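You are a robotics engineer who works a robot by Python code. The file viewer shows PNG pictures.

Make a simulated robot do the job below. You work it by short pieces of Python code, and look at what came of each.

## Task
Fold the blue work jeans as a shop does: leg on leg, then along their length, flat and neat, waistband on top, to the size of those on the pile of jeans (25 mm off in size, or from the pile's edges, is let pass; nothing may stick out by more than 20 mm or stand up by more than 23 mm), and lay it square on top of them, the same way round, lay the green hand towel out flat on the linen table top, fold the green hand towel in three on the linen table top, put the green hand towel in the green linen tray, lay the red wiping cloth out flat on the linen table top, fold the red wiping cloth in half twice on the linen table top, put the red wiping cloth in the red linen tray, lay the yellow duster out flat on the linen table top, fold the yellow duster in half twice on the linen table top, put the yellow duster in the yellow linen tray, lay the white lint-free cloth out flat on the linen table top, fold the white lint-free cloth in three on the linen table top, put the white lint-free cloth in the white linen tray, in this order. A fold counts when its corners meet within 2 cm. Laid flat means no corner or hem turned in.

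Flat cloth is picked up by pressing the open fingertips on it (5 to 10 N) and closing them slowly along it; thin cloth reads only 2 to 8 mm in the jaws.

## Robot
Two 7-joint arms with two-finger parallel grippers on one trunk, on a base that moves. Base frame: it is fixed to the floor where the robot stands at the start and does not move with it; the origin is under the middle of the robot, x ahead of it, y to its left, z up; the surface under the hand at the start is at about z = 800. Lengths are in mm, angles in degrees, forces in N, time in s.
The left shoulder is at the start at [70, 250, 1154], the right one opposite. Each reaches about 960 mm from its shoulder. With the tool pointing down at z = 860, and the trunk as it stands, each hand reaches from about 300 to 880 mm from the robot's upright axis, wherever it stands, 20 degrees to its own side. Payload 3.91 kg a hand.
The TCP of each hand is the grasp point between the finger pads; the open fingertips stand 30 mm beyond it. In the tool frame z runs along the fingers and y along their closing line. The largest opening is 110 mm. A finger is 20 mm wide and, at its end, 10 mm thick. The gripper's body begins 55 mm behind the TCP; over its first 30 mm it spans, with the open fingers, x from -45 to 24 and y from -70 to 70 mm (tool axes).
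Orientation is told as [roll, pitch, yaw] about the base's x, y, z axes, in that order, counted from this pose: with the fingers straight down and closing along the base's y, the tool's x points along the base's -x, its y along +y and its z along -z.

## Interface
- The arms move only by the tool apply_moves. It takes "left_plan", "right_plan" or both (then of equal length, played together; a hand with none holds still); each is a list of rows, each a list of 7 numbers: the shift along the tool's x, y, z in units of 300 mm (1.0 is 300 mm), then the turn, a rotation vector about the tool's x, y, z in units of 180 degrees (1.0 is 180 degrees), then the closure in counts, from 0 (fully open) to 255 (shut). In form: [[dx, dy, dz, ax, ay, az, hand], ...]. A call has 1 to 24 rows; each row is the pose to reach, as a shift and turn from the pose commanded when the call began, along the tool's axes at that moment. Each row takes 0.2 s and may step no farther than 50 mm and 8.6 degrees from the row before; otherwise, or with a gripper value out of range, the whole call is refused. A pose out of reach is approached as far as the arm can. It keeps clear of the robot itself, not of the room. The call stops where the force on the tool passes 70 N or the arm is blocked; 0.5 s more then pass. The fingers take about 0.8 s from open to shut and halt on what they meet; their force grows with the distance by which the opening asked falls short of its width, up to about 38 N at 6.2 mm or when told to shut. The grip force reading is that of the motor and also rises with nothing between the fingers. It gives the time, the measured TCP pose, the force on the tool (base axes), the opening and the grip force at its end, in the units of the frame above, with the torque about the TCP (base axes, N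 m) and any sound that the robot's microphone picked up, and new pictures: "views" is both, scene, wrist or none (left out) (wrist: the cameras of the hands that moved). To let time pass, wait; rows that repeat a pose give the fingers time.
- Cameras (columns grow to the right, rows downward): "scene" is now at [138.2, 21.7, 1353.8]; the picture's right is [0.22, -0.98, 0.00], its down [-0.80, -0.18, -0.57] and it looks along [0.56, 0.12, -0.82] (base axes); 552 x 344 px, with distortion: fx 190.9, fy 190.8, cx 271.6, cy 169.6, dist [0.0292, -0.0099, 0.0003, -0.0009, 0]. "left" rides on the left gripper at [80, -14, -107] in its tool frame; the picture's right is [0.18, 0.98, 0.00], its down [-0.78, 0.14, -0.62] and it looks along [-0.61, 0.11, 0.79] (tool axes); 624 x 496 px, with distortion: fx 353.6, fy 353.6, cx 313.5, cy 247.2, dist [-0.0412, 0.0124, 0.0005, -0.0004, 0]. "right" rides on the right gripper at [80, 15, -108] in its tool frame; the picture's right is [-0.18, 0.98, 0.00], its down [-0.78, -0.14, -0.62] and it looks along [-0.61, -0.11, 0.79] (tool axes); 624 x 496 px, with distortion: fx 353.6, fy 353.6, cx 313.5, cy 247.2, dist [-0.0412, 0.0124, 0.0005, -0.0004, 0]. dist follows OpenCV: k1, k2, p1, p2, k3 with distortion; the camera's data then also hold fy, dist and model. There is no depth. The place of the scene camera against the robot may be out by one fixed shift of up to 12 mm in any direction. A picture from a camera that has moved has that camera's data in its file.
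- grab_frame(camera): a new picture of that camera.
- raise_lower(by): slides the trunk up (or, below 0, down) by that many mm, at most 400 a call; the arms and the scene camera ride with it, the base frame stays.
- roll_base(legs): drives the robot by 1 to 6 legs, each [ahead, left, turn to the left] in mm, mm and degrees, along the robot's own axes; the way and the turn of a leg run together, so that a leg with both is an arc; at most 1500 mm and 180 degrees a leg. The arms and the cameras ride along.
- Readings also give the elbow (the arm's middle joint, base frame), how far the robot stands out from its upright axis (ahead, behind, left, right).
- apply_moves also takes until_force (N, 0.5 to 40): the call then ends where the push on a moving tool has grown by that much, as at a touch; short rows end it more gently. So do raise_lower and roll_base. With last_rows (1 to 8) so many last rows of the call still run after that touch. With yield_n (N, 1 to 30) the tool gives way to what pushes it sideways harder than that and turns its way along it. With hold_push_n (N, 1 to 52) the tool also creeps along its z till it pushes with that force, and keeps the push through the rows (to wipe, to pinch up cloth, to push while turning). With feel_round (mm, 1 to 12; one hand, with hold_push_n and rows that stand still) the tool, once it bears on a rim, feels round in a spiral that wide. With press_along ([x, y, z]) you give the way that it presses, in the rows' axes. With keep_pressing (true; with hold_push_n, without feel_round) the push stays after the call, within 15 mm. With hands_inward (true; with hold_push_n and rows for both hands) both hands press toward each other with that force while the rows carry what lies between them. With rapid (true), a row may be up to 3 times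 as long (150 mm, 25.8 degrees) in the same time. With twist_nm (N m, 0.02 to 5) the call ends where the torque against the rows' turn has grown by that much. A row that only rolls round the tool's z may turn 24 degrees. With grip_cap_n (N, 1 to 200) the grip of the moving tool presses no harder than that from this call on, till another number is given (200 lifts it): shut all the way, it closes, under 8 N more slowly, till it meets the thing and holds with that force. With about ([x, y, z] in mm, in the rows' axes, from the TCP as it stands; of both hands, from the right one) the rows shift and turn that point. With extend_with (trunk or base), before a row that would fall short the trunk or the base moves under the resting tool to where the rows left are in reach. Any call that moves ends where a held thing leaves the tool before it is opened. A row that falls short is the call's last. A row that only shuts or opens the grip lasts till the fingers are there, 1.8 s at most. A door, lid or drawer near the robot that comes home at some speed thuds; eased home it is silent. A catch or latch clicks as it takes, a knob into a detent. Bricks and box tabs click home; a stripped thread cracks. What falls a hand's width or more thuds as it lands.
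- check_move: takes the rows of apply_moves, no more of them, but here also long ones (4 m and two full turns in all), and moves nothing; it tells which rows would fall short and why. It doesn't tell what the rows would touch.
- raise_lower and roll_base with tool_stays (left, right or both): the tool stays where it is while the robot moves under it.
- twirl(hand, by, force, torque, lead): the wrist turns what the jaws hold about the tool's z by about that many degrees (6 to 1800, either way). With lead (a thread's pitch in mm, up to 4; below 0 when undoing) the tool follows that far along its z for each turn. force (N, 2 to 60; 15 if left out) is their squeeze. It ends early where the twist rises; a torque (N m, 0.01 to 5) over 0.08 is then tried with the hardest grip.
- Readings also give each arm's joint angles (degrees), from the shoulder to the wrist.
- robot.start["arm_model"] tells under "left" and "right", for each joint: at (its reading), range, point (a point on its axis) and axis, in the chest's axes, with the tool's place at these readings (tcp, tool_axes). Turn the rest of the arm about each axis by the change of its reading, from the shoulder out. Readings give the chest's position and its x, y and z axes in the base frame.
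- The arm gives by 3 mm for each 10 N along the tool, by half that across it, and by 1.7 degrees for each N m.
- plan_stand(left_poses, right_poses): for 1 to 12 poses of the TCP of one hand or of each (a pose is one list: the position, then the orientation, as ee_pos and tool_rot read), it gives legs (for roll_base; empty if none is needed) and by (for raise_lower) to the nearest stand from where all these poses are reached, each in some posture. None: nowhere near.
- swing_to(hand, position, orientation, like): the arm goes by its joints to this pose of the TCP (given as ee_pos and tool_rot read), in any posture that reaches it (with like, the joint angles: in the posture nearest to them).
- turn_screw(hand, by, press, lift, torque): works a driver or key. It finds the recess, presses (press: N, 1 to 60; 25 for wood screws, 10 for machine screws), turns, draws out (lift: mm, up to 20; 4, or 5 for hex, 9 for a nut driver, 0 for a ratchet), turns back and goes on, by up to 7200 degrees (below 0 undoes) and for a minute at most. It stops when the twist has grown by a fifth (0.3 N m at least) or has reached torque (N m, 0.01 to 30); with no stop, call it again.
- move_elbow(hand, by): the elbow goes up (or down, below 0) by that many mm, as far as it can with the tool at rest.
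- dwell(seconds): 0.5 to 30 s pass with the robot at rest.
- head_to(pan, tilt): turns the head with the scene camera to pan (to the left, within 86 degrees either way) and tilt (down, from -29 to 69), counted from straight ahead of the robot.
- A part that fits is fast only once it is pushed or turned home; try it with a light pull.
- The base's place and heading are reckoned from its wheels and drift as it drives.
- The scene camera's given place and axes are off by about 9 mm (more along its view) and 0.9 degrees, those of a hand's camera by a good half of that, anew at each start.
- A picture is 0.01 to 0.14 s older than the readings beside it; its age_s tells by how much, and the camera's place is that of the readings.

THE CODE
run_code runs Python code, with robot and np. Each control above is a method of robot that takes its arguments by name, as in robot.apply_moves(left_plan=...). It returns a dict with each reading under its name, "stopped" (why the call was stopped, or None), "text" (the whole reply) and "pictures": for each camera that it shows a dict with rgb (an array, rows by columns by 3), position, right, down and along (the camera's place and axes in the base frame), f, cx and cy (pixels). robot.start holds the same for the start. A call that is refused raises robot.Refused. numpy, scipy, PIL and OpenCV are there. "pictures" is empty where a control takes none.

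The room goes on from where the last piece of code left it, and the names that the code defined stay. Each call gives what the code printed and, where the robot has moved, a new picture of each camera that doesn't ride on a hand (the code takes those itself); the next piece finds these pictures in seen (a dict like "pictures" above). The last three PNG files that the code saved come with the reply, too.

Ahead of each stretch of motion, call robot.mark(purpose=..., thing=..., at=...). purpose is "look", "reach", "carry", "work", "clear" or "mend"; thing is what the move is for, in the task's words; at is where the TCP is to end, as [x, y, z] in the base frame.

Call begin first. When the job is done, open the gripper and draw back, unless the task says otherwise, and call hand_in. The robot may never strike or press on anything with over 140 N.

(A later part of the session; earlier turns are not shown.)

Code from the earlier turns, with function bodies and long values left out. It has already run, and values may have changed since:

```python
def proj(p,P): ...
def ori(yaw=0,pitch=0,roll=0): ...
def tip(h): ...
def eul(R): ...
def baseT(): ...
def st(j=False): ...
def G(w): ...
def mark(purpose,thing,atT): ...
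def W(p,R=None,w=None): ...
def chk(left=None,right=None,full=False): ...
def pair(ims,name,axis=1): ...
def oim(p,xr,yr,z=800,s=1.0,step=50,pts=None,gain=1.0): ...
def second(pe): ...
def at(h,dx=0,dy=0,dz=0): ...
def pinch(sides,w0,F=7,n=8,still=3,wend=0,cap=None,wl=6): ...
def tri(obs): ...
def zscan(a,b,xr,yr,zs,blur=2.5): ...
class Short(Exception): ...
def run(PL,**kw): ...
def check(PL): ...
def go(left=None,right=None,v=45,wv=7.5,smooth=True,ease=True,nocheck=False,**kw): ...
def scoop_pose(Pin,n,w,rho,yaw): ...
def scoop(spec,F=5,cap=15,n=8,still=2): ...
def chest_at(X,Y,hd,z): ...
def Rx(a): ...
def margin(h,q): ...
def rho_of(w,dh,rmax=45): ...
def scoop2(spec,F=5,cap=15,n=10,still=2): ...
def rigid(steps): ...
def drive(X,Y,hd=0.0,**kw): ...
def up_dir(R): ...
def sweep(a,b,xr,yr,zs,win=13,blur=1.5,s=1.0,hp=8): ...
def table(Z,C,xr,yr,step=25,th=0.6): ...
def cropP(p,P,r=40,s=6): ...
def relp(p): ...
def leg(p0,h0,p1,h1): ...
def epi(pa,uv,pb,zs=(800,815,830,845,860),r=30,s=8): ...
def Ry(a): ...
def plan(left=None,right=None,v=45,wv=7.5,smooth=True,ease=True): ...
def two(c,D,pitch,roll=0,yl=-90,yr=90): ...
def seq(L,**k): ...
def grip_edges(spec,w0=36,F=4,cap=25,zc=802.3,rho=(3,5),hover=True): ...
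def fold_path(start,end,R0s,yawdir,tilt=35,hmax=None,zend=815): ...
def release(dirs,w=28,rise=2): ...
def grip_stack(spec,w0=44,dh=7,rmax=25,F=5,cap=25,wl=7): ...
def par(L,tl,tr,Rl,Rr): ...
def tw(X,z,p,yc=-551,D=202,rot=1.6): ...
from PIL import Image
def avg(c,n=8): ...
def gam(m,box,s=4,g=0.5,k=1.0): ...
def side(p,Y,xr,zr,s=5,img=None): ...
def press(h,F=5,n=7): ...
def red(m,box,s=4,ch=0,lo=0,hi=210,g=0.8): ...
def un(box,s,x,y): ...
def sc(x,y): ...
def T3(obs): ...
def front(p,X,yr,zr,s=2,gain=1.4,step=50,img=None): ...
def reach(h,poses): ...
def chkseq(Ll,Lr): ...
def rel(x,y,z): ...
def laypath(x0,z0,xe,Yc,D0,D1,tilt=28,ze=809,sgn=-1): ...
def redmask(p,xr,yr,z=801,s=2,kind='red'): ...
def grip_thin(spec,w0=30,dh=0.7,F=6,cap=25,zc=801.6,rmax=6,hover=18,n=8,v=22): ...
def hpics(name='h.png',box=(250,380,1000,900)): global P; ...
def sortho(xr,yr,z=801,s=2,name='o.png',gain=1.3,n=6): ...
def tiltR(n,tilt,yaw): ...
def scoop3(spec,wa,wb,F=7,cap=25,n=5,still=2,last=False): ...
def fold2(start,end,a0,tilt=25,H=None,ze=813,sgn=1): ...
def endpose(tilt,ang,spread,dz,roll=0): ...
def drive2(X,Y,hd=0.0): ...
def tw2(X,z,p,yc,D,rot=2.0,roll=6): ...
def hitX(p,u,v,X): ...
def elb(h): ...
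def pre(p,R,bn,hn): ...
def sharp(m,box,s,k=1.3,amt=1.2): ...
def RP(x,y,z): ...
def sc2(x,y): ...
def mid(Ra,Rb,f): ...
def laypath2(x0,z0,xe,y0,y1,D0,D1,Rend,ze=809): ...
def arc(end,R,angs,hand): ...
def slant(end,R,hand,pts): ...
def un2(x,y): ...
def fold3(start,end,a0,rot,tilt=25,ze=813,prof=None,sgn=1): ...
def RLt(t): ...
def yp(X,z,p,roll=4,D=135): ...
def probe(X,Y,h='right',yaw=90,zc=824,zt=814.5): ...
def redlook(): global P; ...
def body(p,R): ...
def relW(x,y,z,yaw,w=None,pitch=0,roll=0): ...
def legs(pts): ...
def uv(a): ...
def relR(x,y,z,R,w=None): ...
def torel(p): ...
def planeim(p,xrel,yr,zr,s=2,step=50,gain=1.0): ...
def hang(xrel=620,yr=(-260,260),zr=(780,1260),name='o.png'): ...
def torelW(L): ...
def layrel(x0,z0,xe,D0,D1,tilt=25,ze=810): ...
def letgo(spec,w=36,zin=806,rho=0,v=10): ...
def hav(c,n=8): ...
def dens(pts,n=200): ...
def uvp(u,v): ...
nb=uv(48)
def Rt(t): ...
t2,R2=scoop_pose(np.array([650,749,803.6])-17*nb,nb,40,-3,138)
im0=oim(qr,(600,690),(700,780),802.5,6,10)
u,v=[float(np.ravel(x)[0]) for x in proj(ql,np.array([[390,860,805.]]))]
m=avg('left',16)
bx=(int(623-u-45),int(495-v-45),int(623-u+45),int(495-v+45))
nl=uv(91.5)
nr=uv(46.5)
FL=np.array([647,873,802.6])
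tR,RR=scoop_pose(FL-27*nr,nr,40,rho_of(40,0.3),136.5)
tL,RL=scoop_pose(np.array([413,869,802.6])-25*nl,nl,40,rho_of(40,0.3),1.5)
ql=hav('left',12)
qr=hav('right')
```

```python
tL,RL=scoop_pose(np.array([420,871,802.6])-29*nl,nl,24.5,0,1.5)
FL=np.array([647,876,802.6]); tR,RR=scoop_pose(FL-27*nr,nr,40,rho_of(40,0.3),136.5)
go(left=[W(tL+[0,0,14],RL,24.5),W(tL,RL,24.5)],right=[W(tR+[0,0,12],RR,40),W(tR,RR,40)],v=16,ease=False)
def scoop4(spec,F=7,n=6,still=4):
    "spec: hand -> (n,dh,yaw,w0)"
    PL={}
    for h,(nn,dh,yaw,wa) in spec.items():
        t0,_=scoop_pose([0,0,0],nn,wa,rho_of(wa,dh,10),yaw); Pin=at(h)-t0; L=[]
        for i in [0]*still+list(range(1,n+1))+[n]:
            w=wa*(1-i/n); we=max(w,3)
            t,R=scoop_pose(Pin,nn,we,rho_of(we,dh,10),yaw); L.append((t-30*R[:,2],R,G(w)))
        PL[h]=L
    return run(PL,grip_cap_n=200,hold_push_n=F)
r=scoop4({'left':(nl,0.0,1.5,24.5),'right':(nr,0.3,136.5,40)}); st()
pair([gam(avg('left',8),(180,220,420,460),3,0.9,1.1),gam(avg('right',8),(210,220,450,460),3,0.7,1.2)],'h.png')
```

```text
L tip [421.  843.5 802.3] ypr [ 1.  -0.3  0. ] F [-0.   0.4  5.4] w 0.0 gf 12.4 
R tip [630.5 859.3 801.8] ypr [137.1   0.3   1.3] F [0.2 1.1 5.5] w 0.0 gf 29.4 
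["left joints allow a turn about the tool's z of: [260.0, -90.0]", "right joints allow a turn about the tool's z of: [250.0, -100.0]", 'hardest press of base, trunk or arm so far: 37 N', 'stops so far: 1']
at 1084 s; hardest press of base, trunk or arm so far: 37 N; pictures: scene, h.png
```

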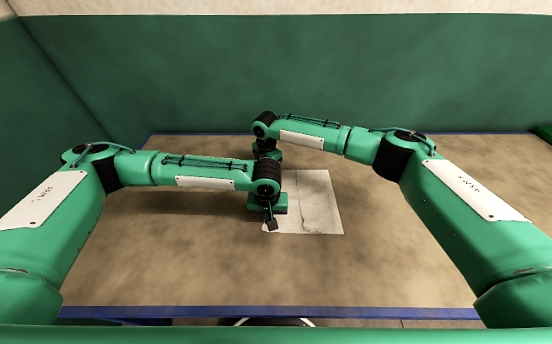

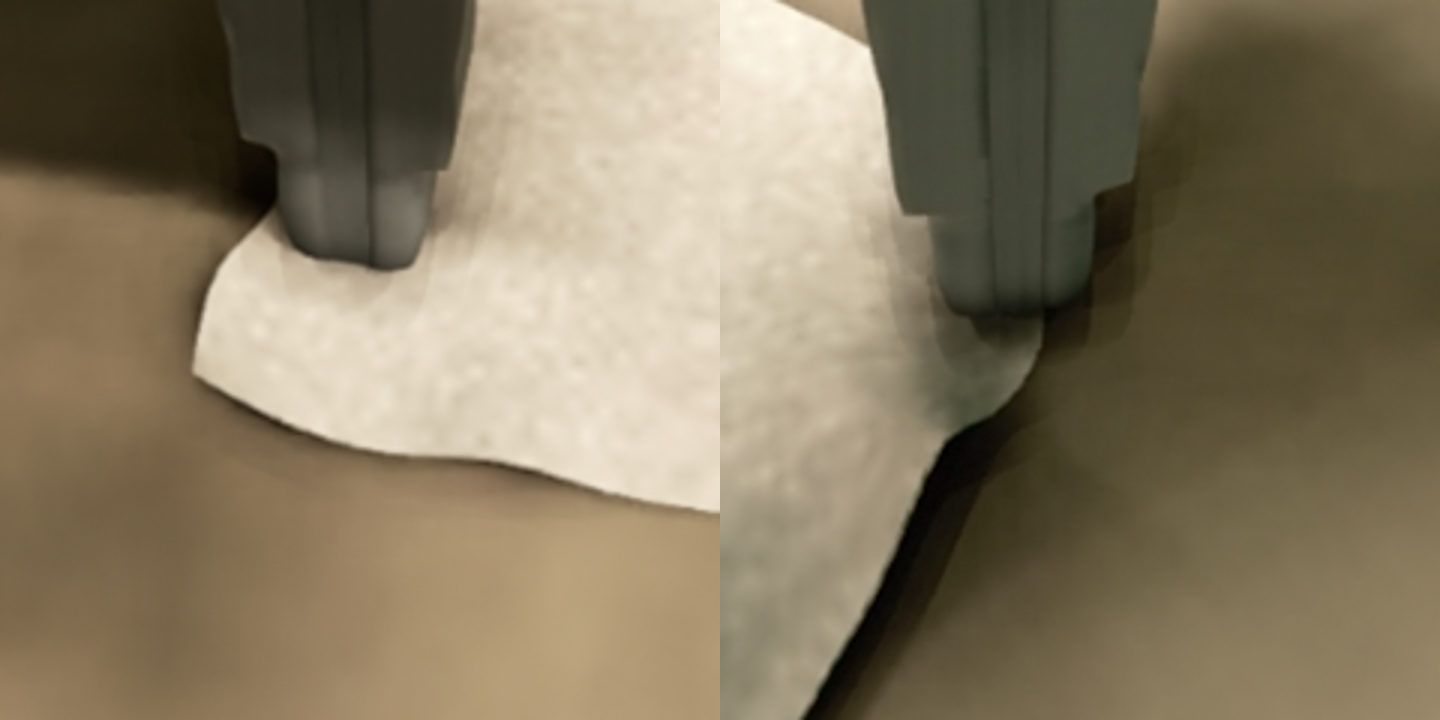

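```python
mark('mend','white lint-free cloth',at('left',0,20,60))
pl_=tip('left'); pr_=tip('right')
go(left=[W(pl_+[0,0,10],None,0),W(pl_+[-4,18,30],None,44)],right=[W(pr_+[0,0,10],None,0),W(pr_+[10,10,28],None,44)],v=16); st()
ql=hav('left',12); qr=hav('right')
pair([oim(ql,(360,480),(780,900),801.5,6,10),oim(qr,(570,690),(790,910),801.5,6,10)],'h.png')
pair([gam(avg('left',8),(180,220,420,460),3,1.0,1.1),gam(avg('right',8),(190,220,430,460),3,0.8,1.2)],'z.png')
```

```text
L tip [415.7 860.6 829.7] ypr [ 1.1 -0.1  0. ] F [ 0.3 -0.2  0.9] w 44.1 gf 0.1 
R tip [640.9 868.4 827.6] ypr [1.366e+02 1.000e-01 2.100e+00] F [-0.  -0.2  0. ] w 44.3 gf 0.1 
["left joints allow a turn about the tool's z of: [260.0, -90.0]", "right joints allow a turn about the tool's z of: [250.0, -90.0]", 'hardest press of base, trunk or arm so far: 37 N', 'stops so far: 1']
at 1085 s; hardest press of base, trunk or arm so far: 37 N; pictures: scene, h.png, z.png
```

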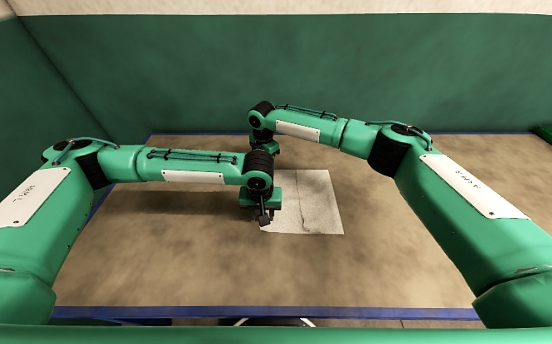

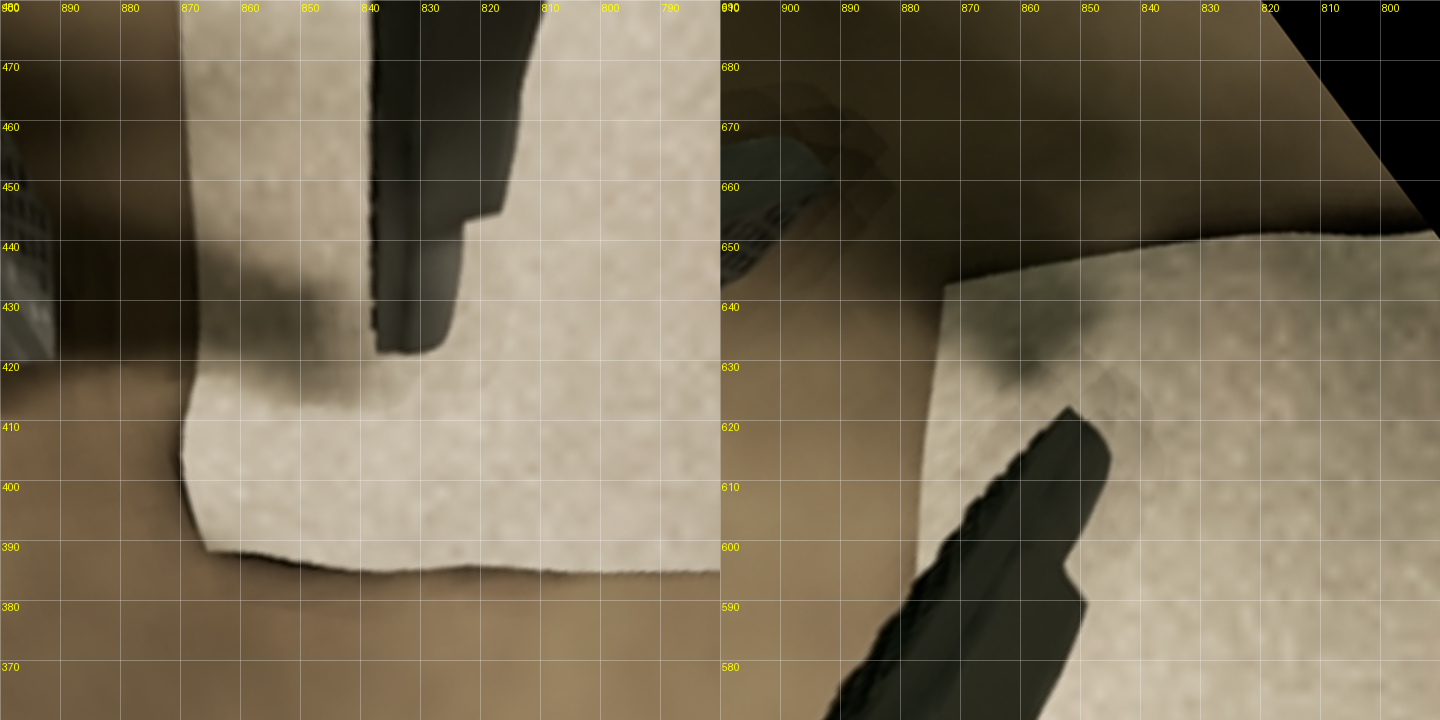

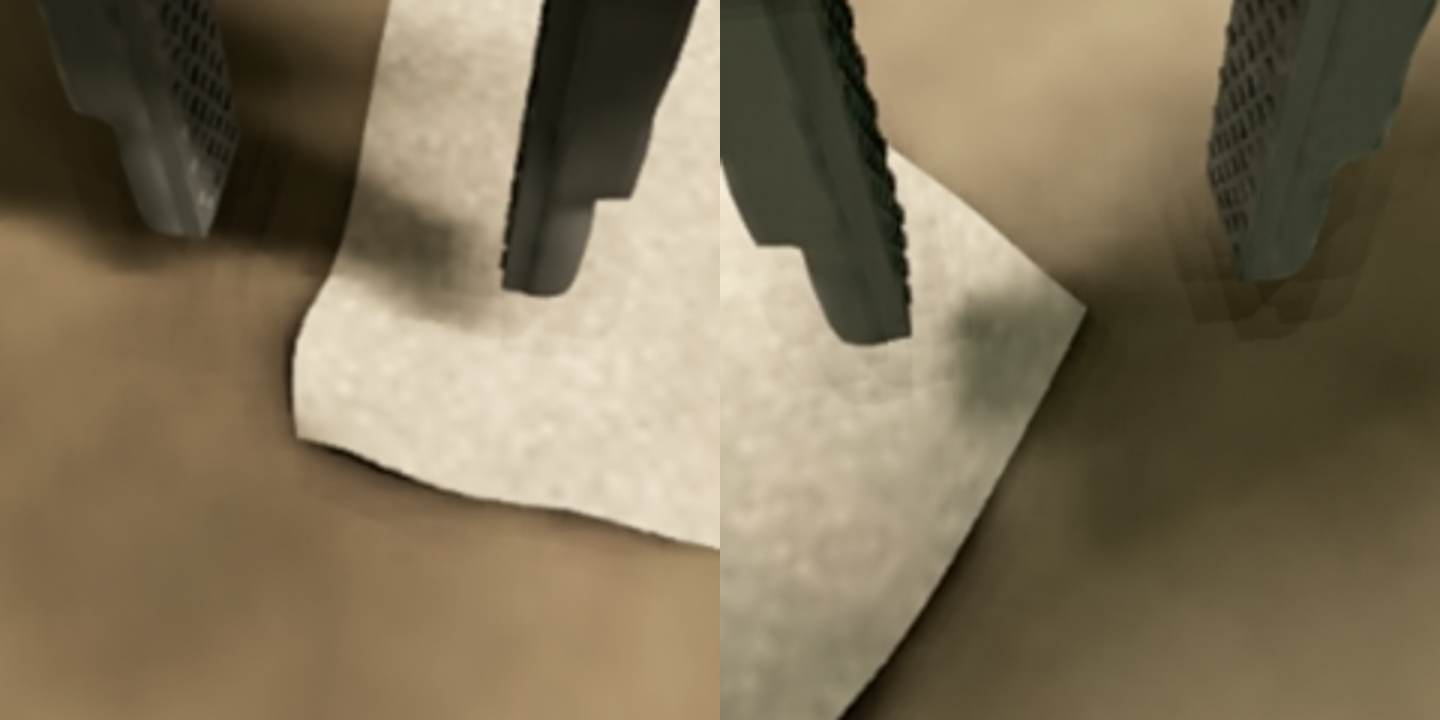

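```python
tL,RL=scoop_pose(np.array([424,867,802.2])-45*nl,nl,40,0,1.5)
nr=uv(45); FL=np.array([642.5,872.5,802.2]); tR,RR=scoop_pose(FL-30*nr,nr,42,rho_of(42,0.15),135)
mark('mend','white lint-free cloth',tL+[0,0,30])
go(left=[W(tL+[0,0,12],RL,40),W(tL,RL,40)],right=[W(tR+[0,0,12],RR,42),W(tR,RR,42)],v=16,ease=False)
r=scoop4({'left':(nl,0.0,1.5,40),'right':(nr,0.15,135,42)},F=8.5,n=7,still=6); st()
pair([gam(avg('left',8),(180,220,420,460),3,0.9,1.1),gam(avg('right',8),(210,220,450,460),3,0.7,1.2)],'h.png')
```

```text
L tip [426.  824.1 799.7] ypr [ 1.5 -0.2  0.2] F [2.5 0.9 8. ] w 1.4 gf 38.0 
R tip [621.7 855.2 801.5] ypr [ 1.349e+02 -1.000e-01  6.000e-01] F [0.4 0.5 9.2] w 1.8 gf 37.6 
["left joints allow a turn about the tool's z of: [260.0, -90.0]", "right joints allow a turn about the tool's z of: [260.0, -100.0]", 'hardest press of base, trunk or arm so far: 37 N', 'stops so far: 1']
at 1090 s; hardest press of base, trunk or arm so far: 37 N; pictures: scene, h.png
```

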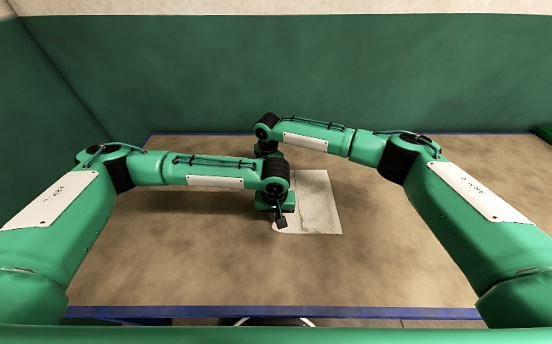

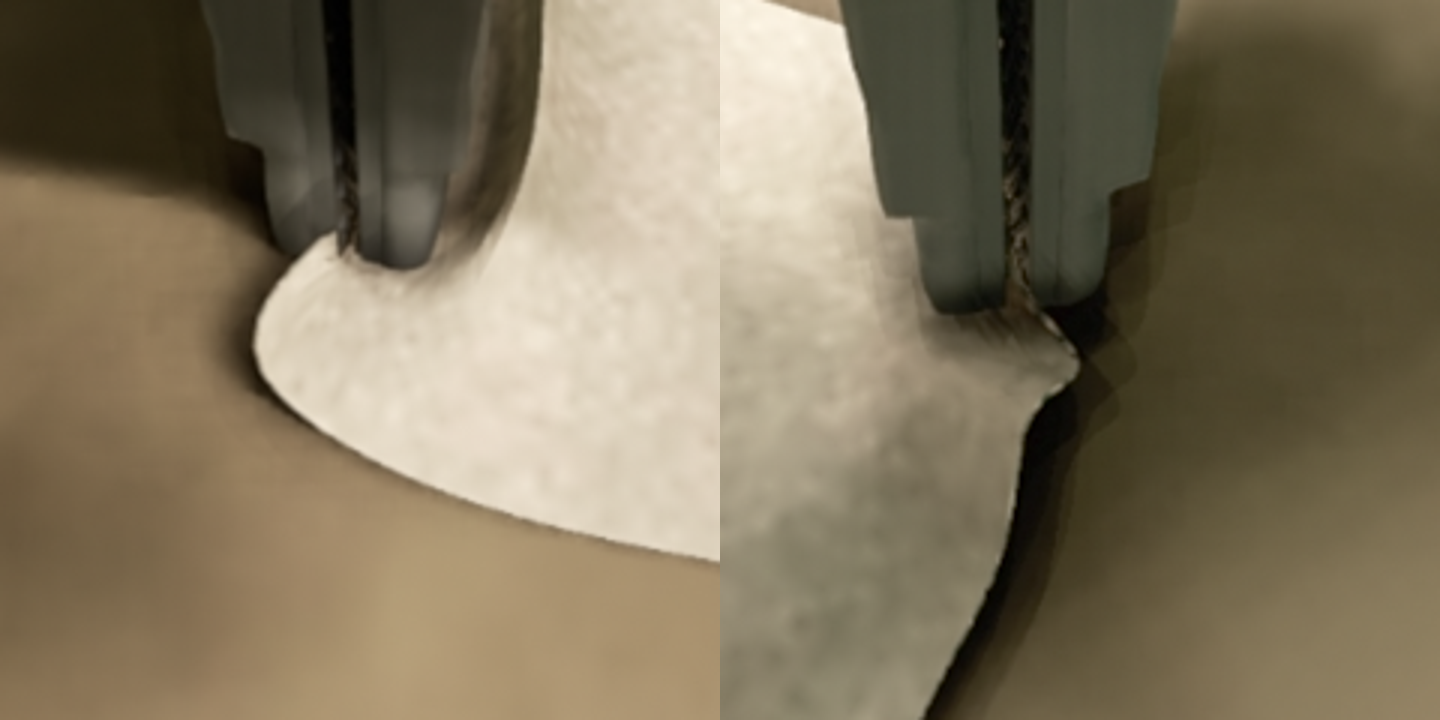

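```python
q=sortho((340,720),(560,940),802,2.5,'o.png',gain=1.0)
ql=hav('left',8); qr=hav('right')
pair([oim(ql,(360,500),(690,900),802,4.5,10),oim(qr,(540,680),(700,910),802,4.5,10)],'h.png')
```

```text
at 1090 s; hardest press of base, trunk or arm so far: 37 N; pictures: o.png, h.png
```

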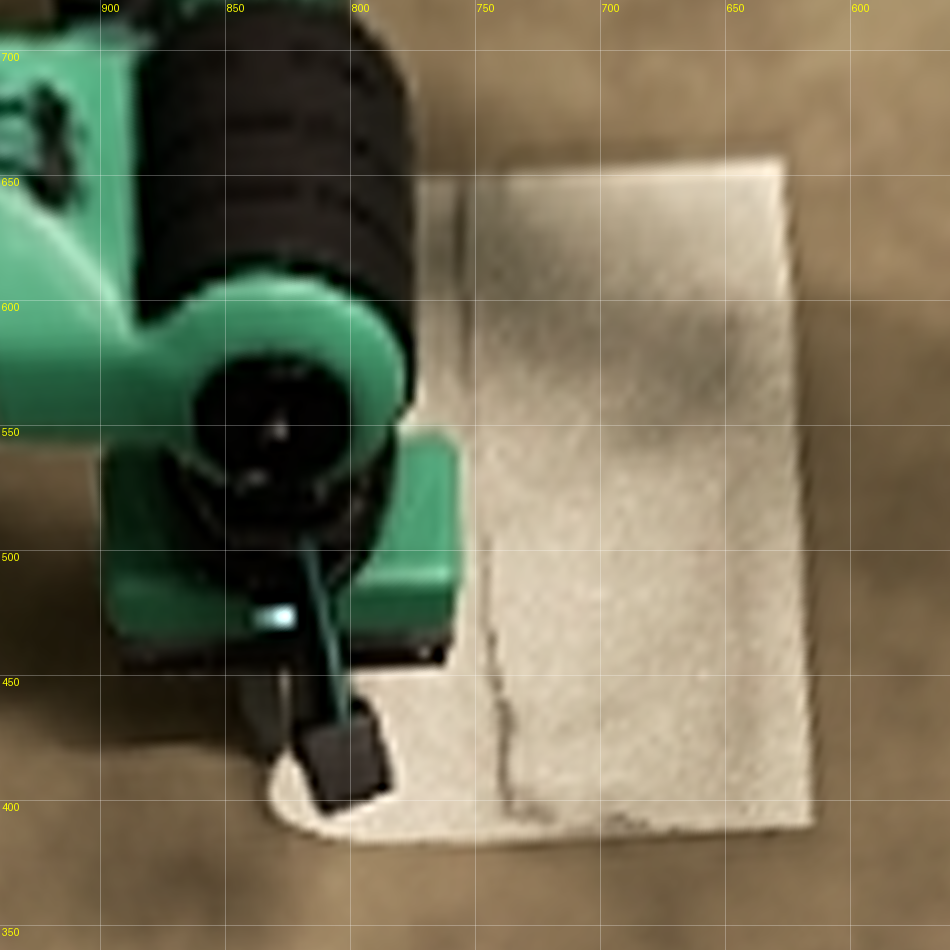

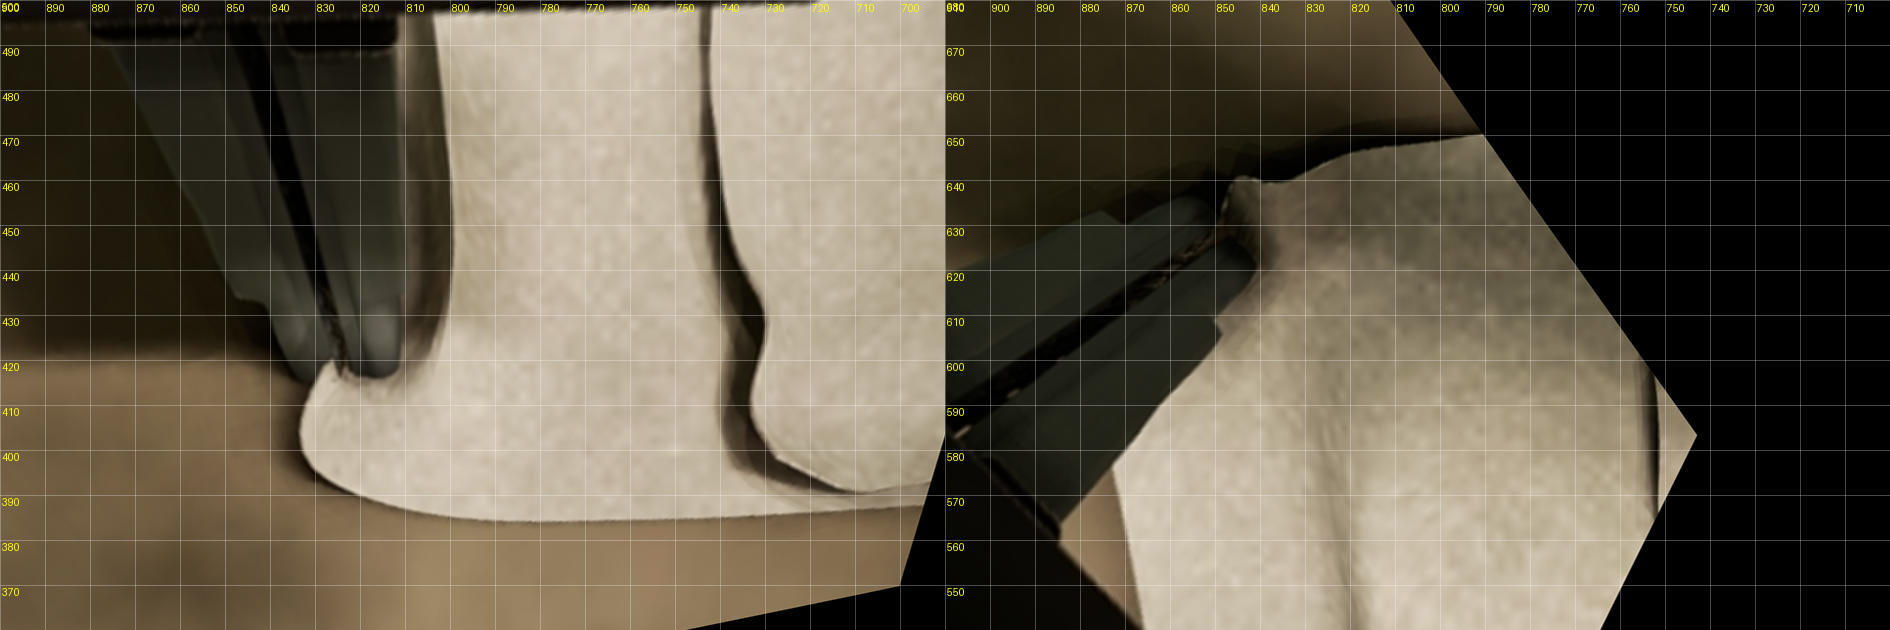

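```python
sl_=tip('left'); sr_=tip('right')
def RLf(t): return scoop_pose([0,0,0],uv(-87.3),0,t,2.7)[1]
Lw=[W(sl_+[0,-4,12],RLf(-3)),W([427,790,852],RLf(-3)),W([429,746,890],RLf(4))]
start={'left':sl_,'right':sr_}; end={'left':np.array([432,645.]),'right':np.array([634,647.])}
F=fold3(start,end,45,92.7,tilt=25,sgn=-1)
for b in F['right']: print(np.round(b[0]),np.round(eul(b[1])))
Rw=[F['right'][0],W([626,806,858],F['right'][1][1]),W([629,756,897],F['right'][3][1])]
chk(Lw,Rw)
mark('work','white lint-free cloth',[432,645,838])
go(Lw,Rw,v=16,wv=6.5); st()
q=sortho((340,720),(560,940),802,2,'o.png',gain=1.0)
pair([gam(avg('left',8),(100,170,560,496),2,0.9,1.1),gam(avg('right',8),(100,170,560,496),2,0.8,1.1)],'h.png')
```

```text
[622. 849. 813.] [140.  -0.   8.]
[624. 814. 852.] [156.  -3.   4.]
[626. 776. 887.] [174.  -6.  -1.]
[628. 751. 903.] [-177.   -8.   -8.]
[629. 726. 887.] [-166.   -6.  -14.]
[632. 689. 851.] [-148.   -2.  -21.]
[633. 662. 823.] [-135.   -0.  -25.]
9 rows; every row is in reach
L tip [431.  745.1 890.7] ypr [ 2.9 -0.2  3.7] F [2.2 0.5 0.1] w 1.4 gf 38.1 
R tip [628.7 753.  896.1] ypr [-177.6   -8.5   -7.3] F [-1.  -0.1 -0.1] w 1.8 gf 38.3 
["left joints allow a turn about the tool's z of: [260.0, -80.0]", "right joints allow a turn about the tool's z of: [300.0, -40.0]", 'hardest press of base, trunk or arm so far: 37 N', 'stops so far: 1']
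at 1093 s; hardest press of base, trunk or arm so far: 37 N; pictures: scene, o.png, h.png
```

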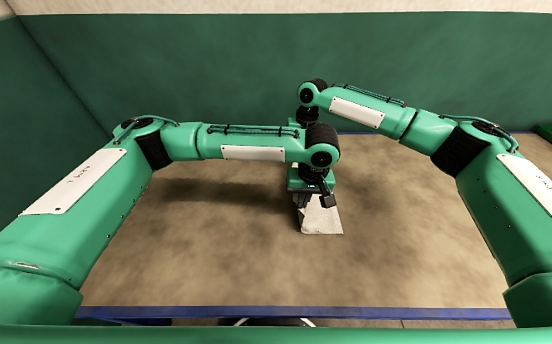

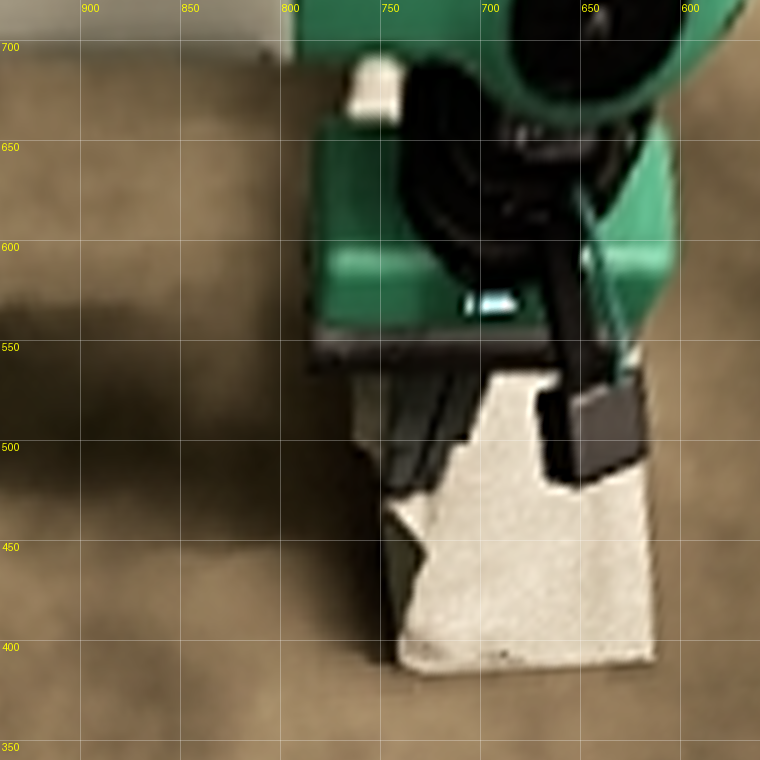

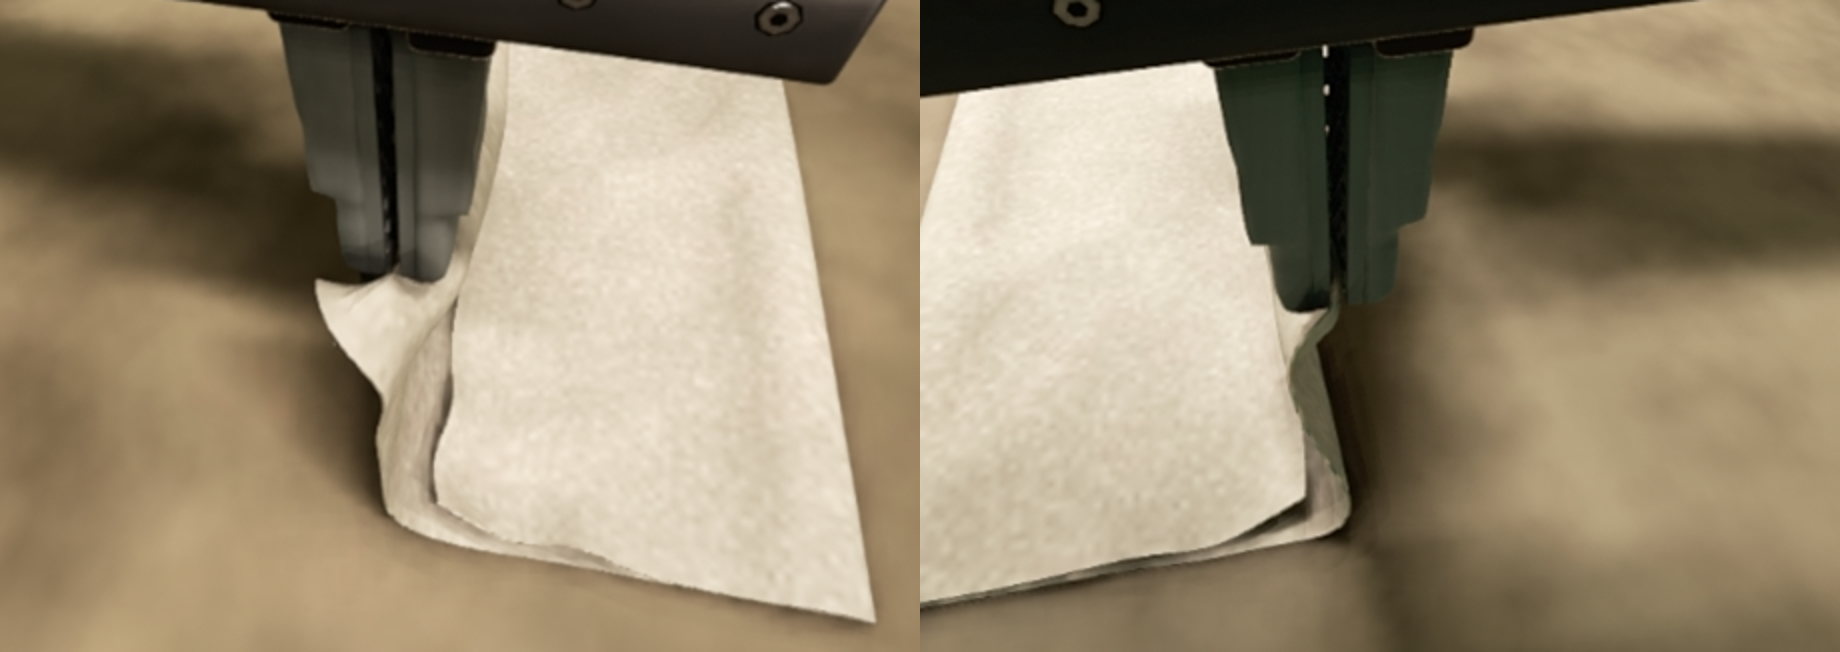

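```python
def RRf(yaw,t): return scoop_pose([0,0,0],uv(yaw+90),0,t,yaw)[1]
Lw=[W([430,715,884],RLf(12)),W([431,683,853],RLf(20)),W([432,658,826],RLf(25))]
for ye in (217,212,206):
    Rw=[W([631,724,885],Rx(0)@RRf(192,13)),W([633,690,852],RRf((192+2*ye)/3,21)),W([634,663,825],RRf(ye,25))]
    t=check(plan(Lw+[W([432,642,811],RLf(25))],Rw+[W([635,647,811],RRf(ye,25))],16,6.5)); print(ye,t[:200])
    if 'every row' in t: break
go(Lw,Rw,v=16,wv=6.5); st(True)
q=sortho((340,720),(560,940),802,2,'o.png',gain=1.0)
ql=hav('left',8); qr=hav('right')
pair([gam(avg('left',8),(100,170,560,496),2,0.9,1.1),gam(avg('right',8),(100,170,560,496),2,0.8,1.1)],'h.png')
pair([oim(ql,(360,500),(590,780),804,4.5,10),oim(qr,(540,680),(590,780),804,4.5,10)],'z.png')
```

```text
217 right hand would fall short: row 9, 10, 11 (row 9: joint 7 at its end (1 is at the shoulder); short by 12.0 mm and 3.0 degrees; another posture of the arm reaches the last pose; with extend_with the r
212 right hand would fall short: row 10, 11 (row 10: joint 7 at its end (1 is at the shoulder); short by 5.0 mm and 0.0 degrees; another posture of the arm reaches the last pose; with extend_with the robo
206 every row is in reach
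L tip [431.2 658.3 825.8] ypr [ 2.8  0.2 25.3] F [ 3.4  0.5 -0.2] w 1.4 gf 38.3 [  82  -18 -102   74   87 -104   94]
R tip [635.  662.1 823.5] ypr [-1.538e+02  1.000e-01 -2.480e+01] F [-2.9 -0.3  0.5] w 1.8 gf 38.1 [  69   37  -76   79   97  -82 -165]
["left joints allow a turn about the tool's z of: [260.0, -80.0]", "right joints allow a turn about the tool's z of: [340.0, 0.0]", 'hardest press of base, trunk or arm so far: 37 N', 'stops so far: 1']
at 1095 s; hardest press of base, trunk or arm so far: 37 N; pictures: scene, o.png, h.png, z.png
```

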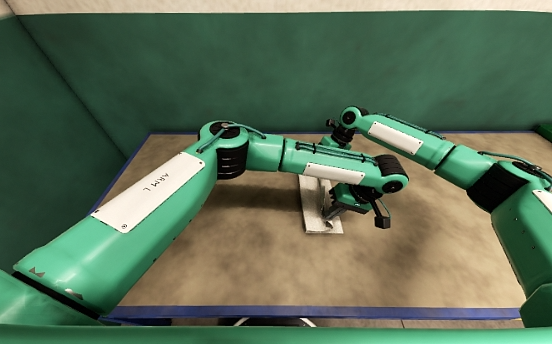

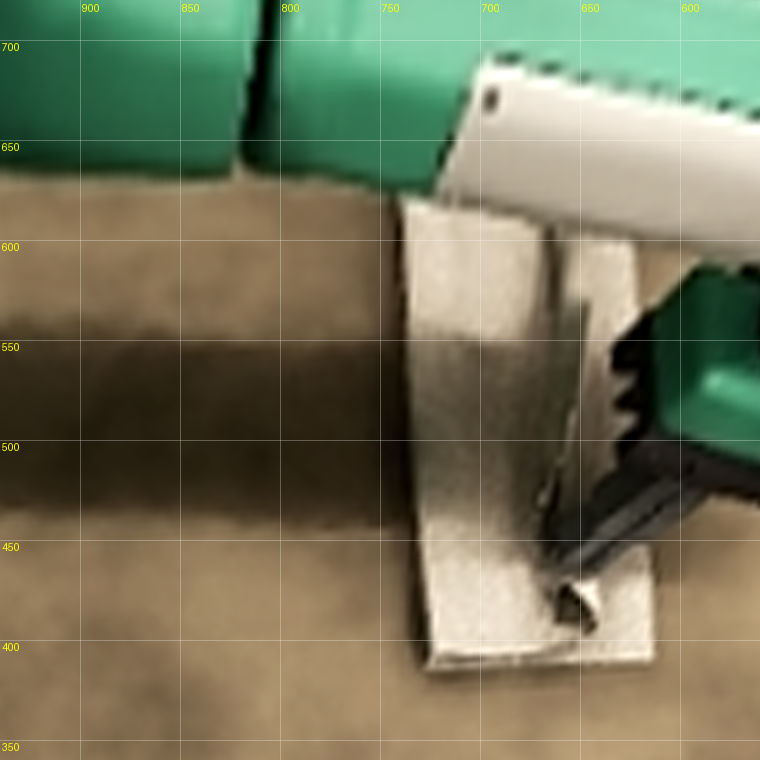

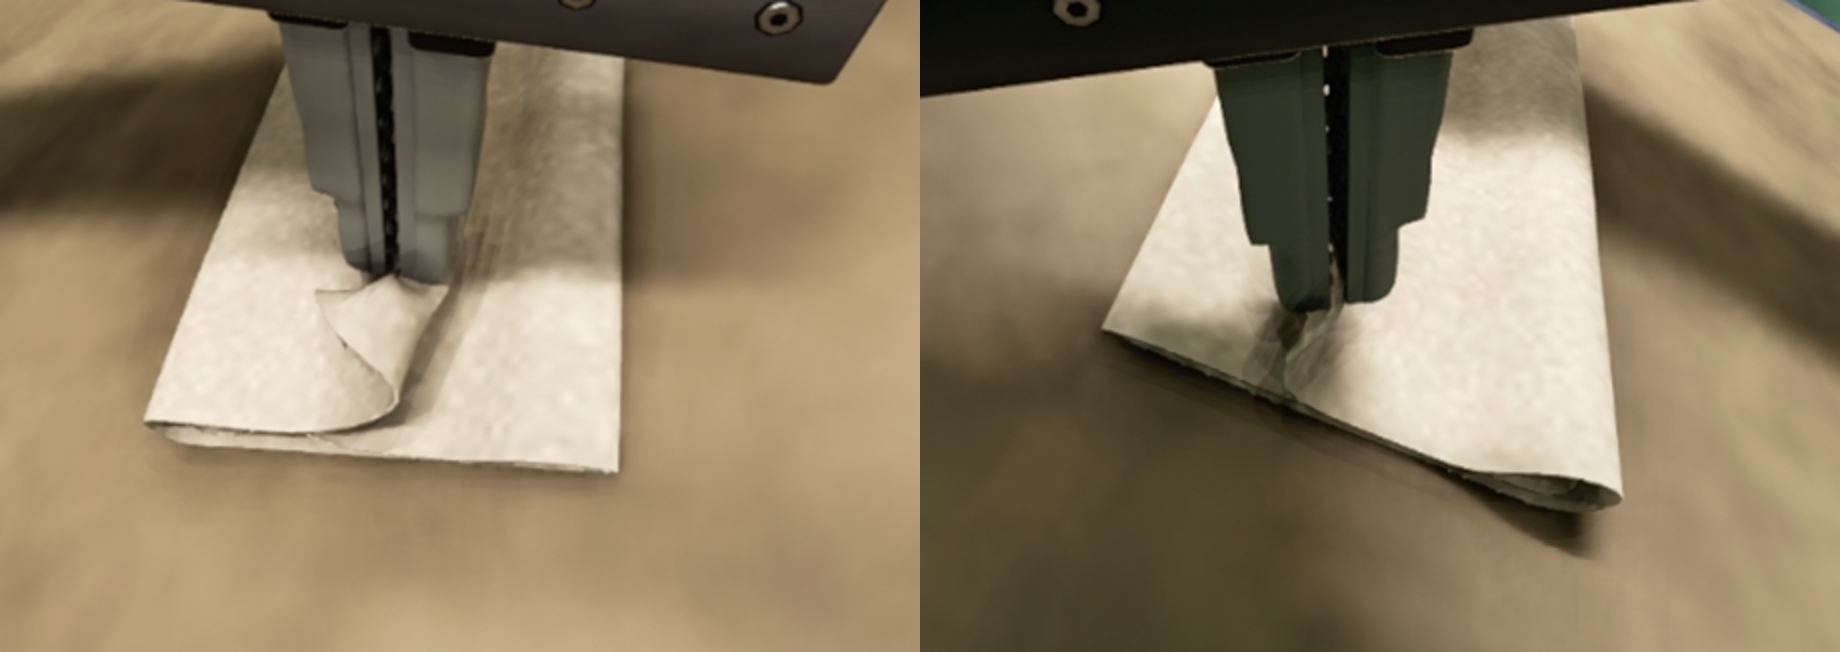

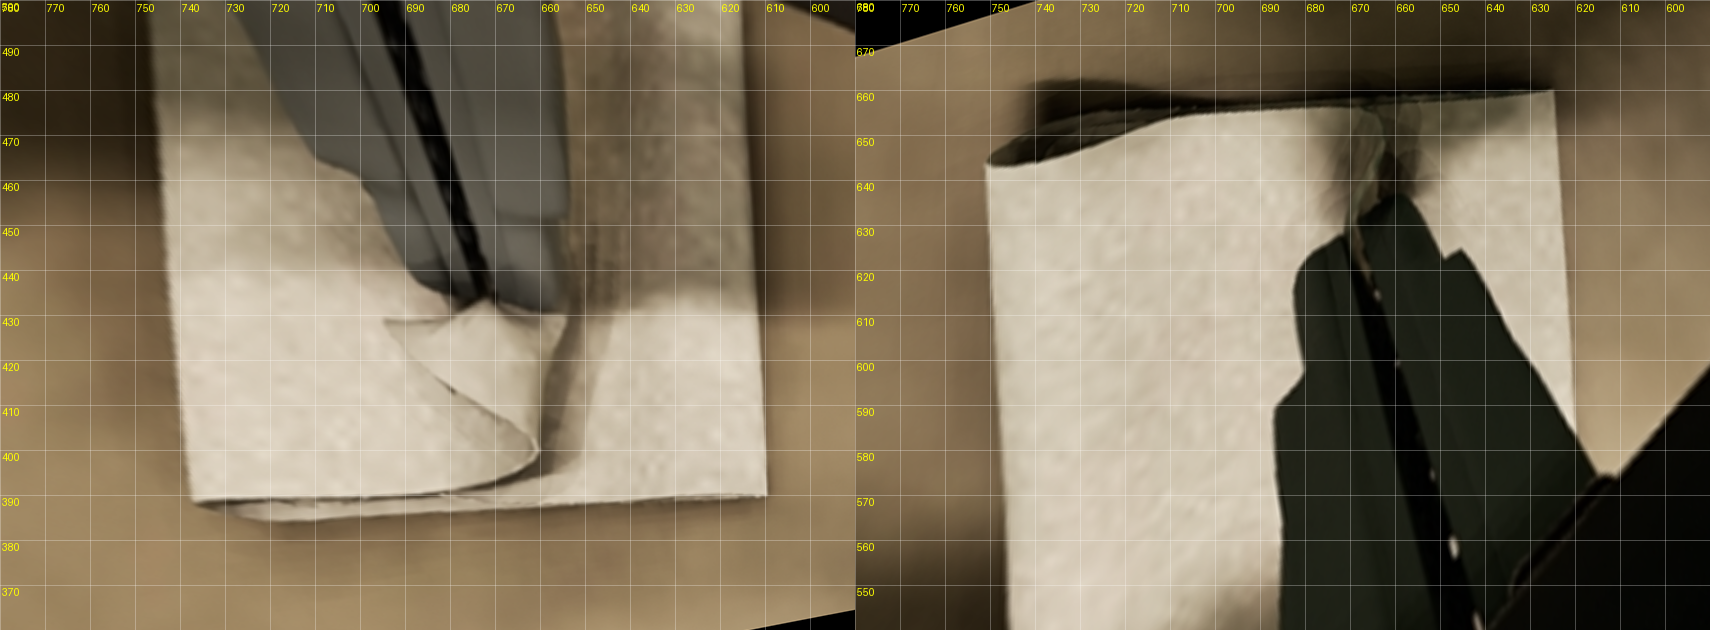

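```python
import inspect
st(True)
```

```text
L tip [431.2 658.3 825.8] ypr [ 2.8  0.2 25.3] F [ 3.4  0.5 -0.2] w 1.4 gf 38.3 [  82  -18 -102   74   87 -104   94]
R tip [635.  662.1 823.5] ypr [-1.538e+02  1.000e-01 -2.480e+01] F [-2.9 -0.3  0.5] w 1.8 gf 38.1 [  69   37  -76   79   97  -82 -165]
["left joints allow a turn about the tool's z of: [260.0, -80.0]", "right joints allow a turn about the tool's z of: [340.0, 0.0]", 'hardest press of base, trunk or arm so far: 37 N', 'stops so far: 1']
at 1095 s; hardest press of base, trunk or arm so far: 37 N; pictures: none, as the robot has not moved
```

```python
q=sortho((330,730),(540,820),z=803,s=3,name='a.png',gain=1.1)
L=hav('left',6); R=hav('right',6)
Image.fromarray(np.hstack([L['rgb'],R['rgb']])).resize((1872,744)).save('b.png')
```

```text
at 1095 s; hardest press of base, trunk or arm so far: 37 N; pictures: a.png, b.png
```

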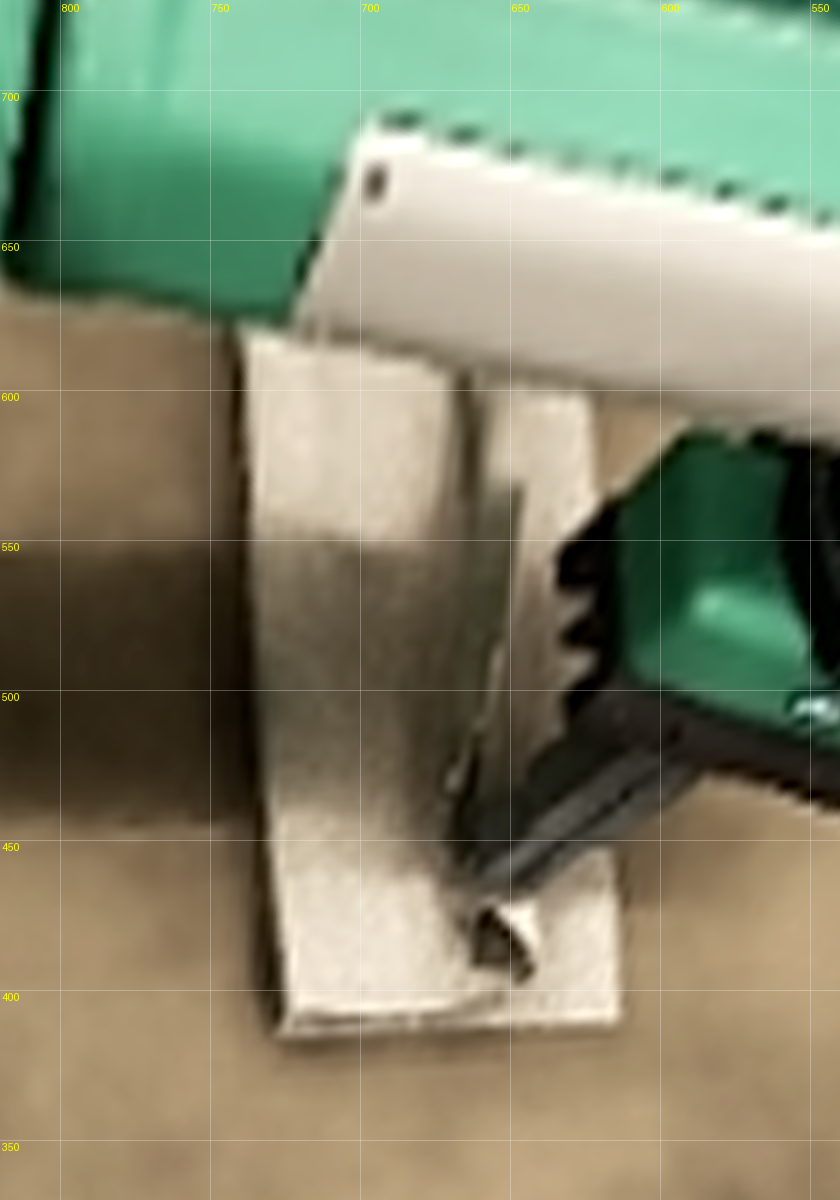

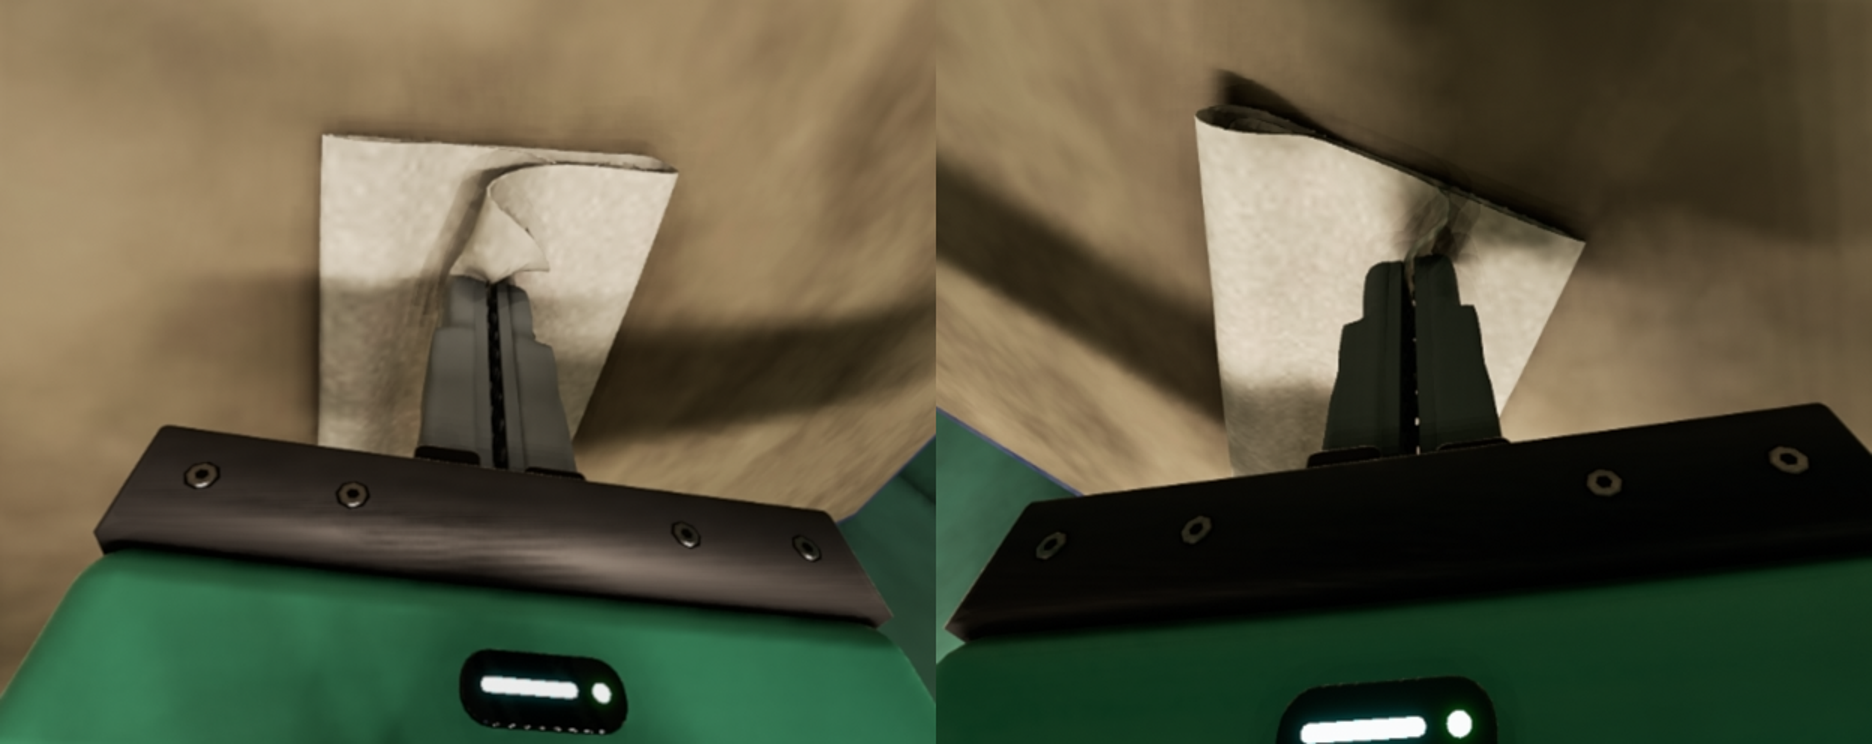

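```python
mL=avg('left',12); mR=avg('right',12)
def gam2(m,box,s=4,g=0.6,k=1.0):
    a=np.clip((m/255*k)**g*255,0,255).astype(np.uint8)
    im=Image.fromarray(a).crop(box); return im.resize((im.width*s,im.height*s),Image.BICUBIC)
pair([gam2(mL,(240,80,440,260),4,0.8),gam2(mR,(240,80,440,260),4,0.5)],'a.png')
pair([oim(L,(360,480),(590,750),812,5,step=20),oim(R,(580,700),(600,760),812,5,step=20,gain=1.6)],'b.png')
```

```text
at 1095 s; hardest press of base, trunk or arm so far: 37 N; pictures: a.png, b.png
```

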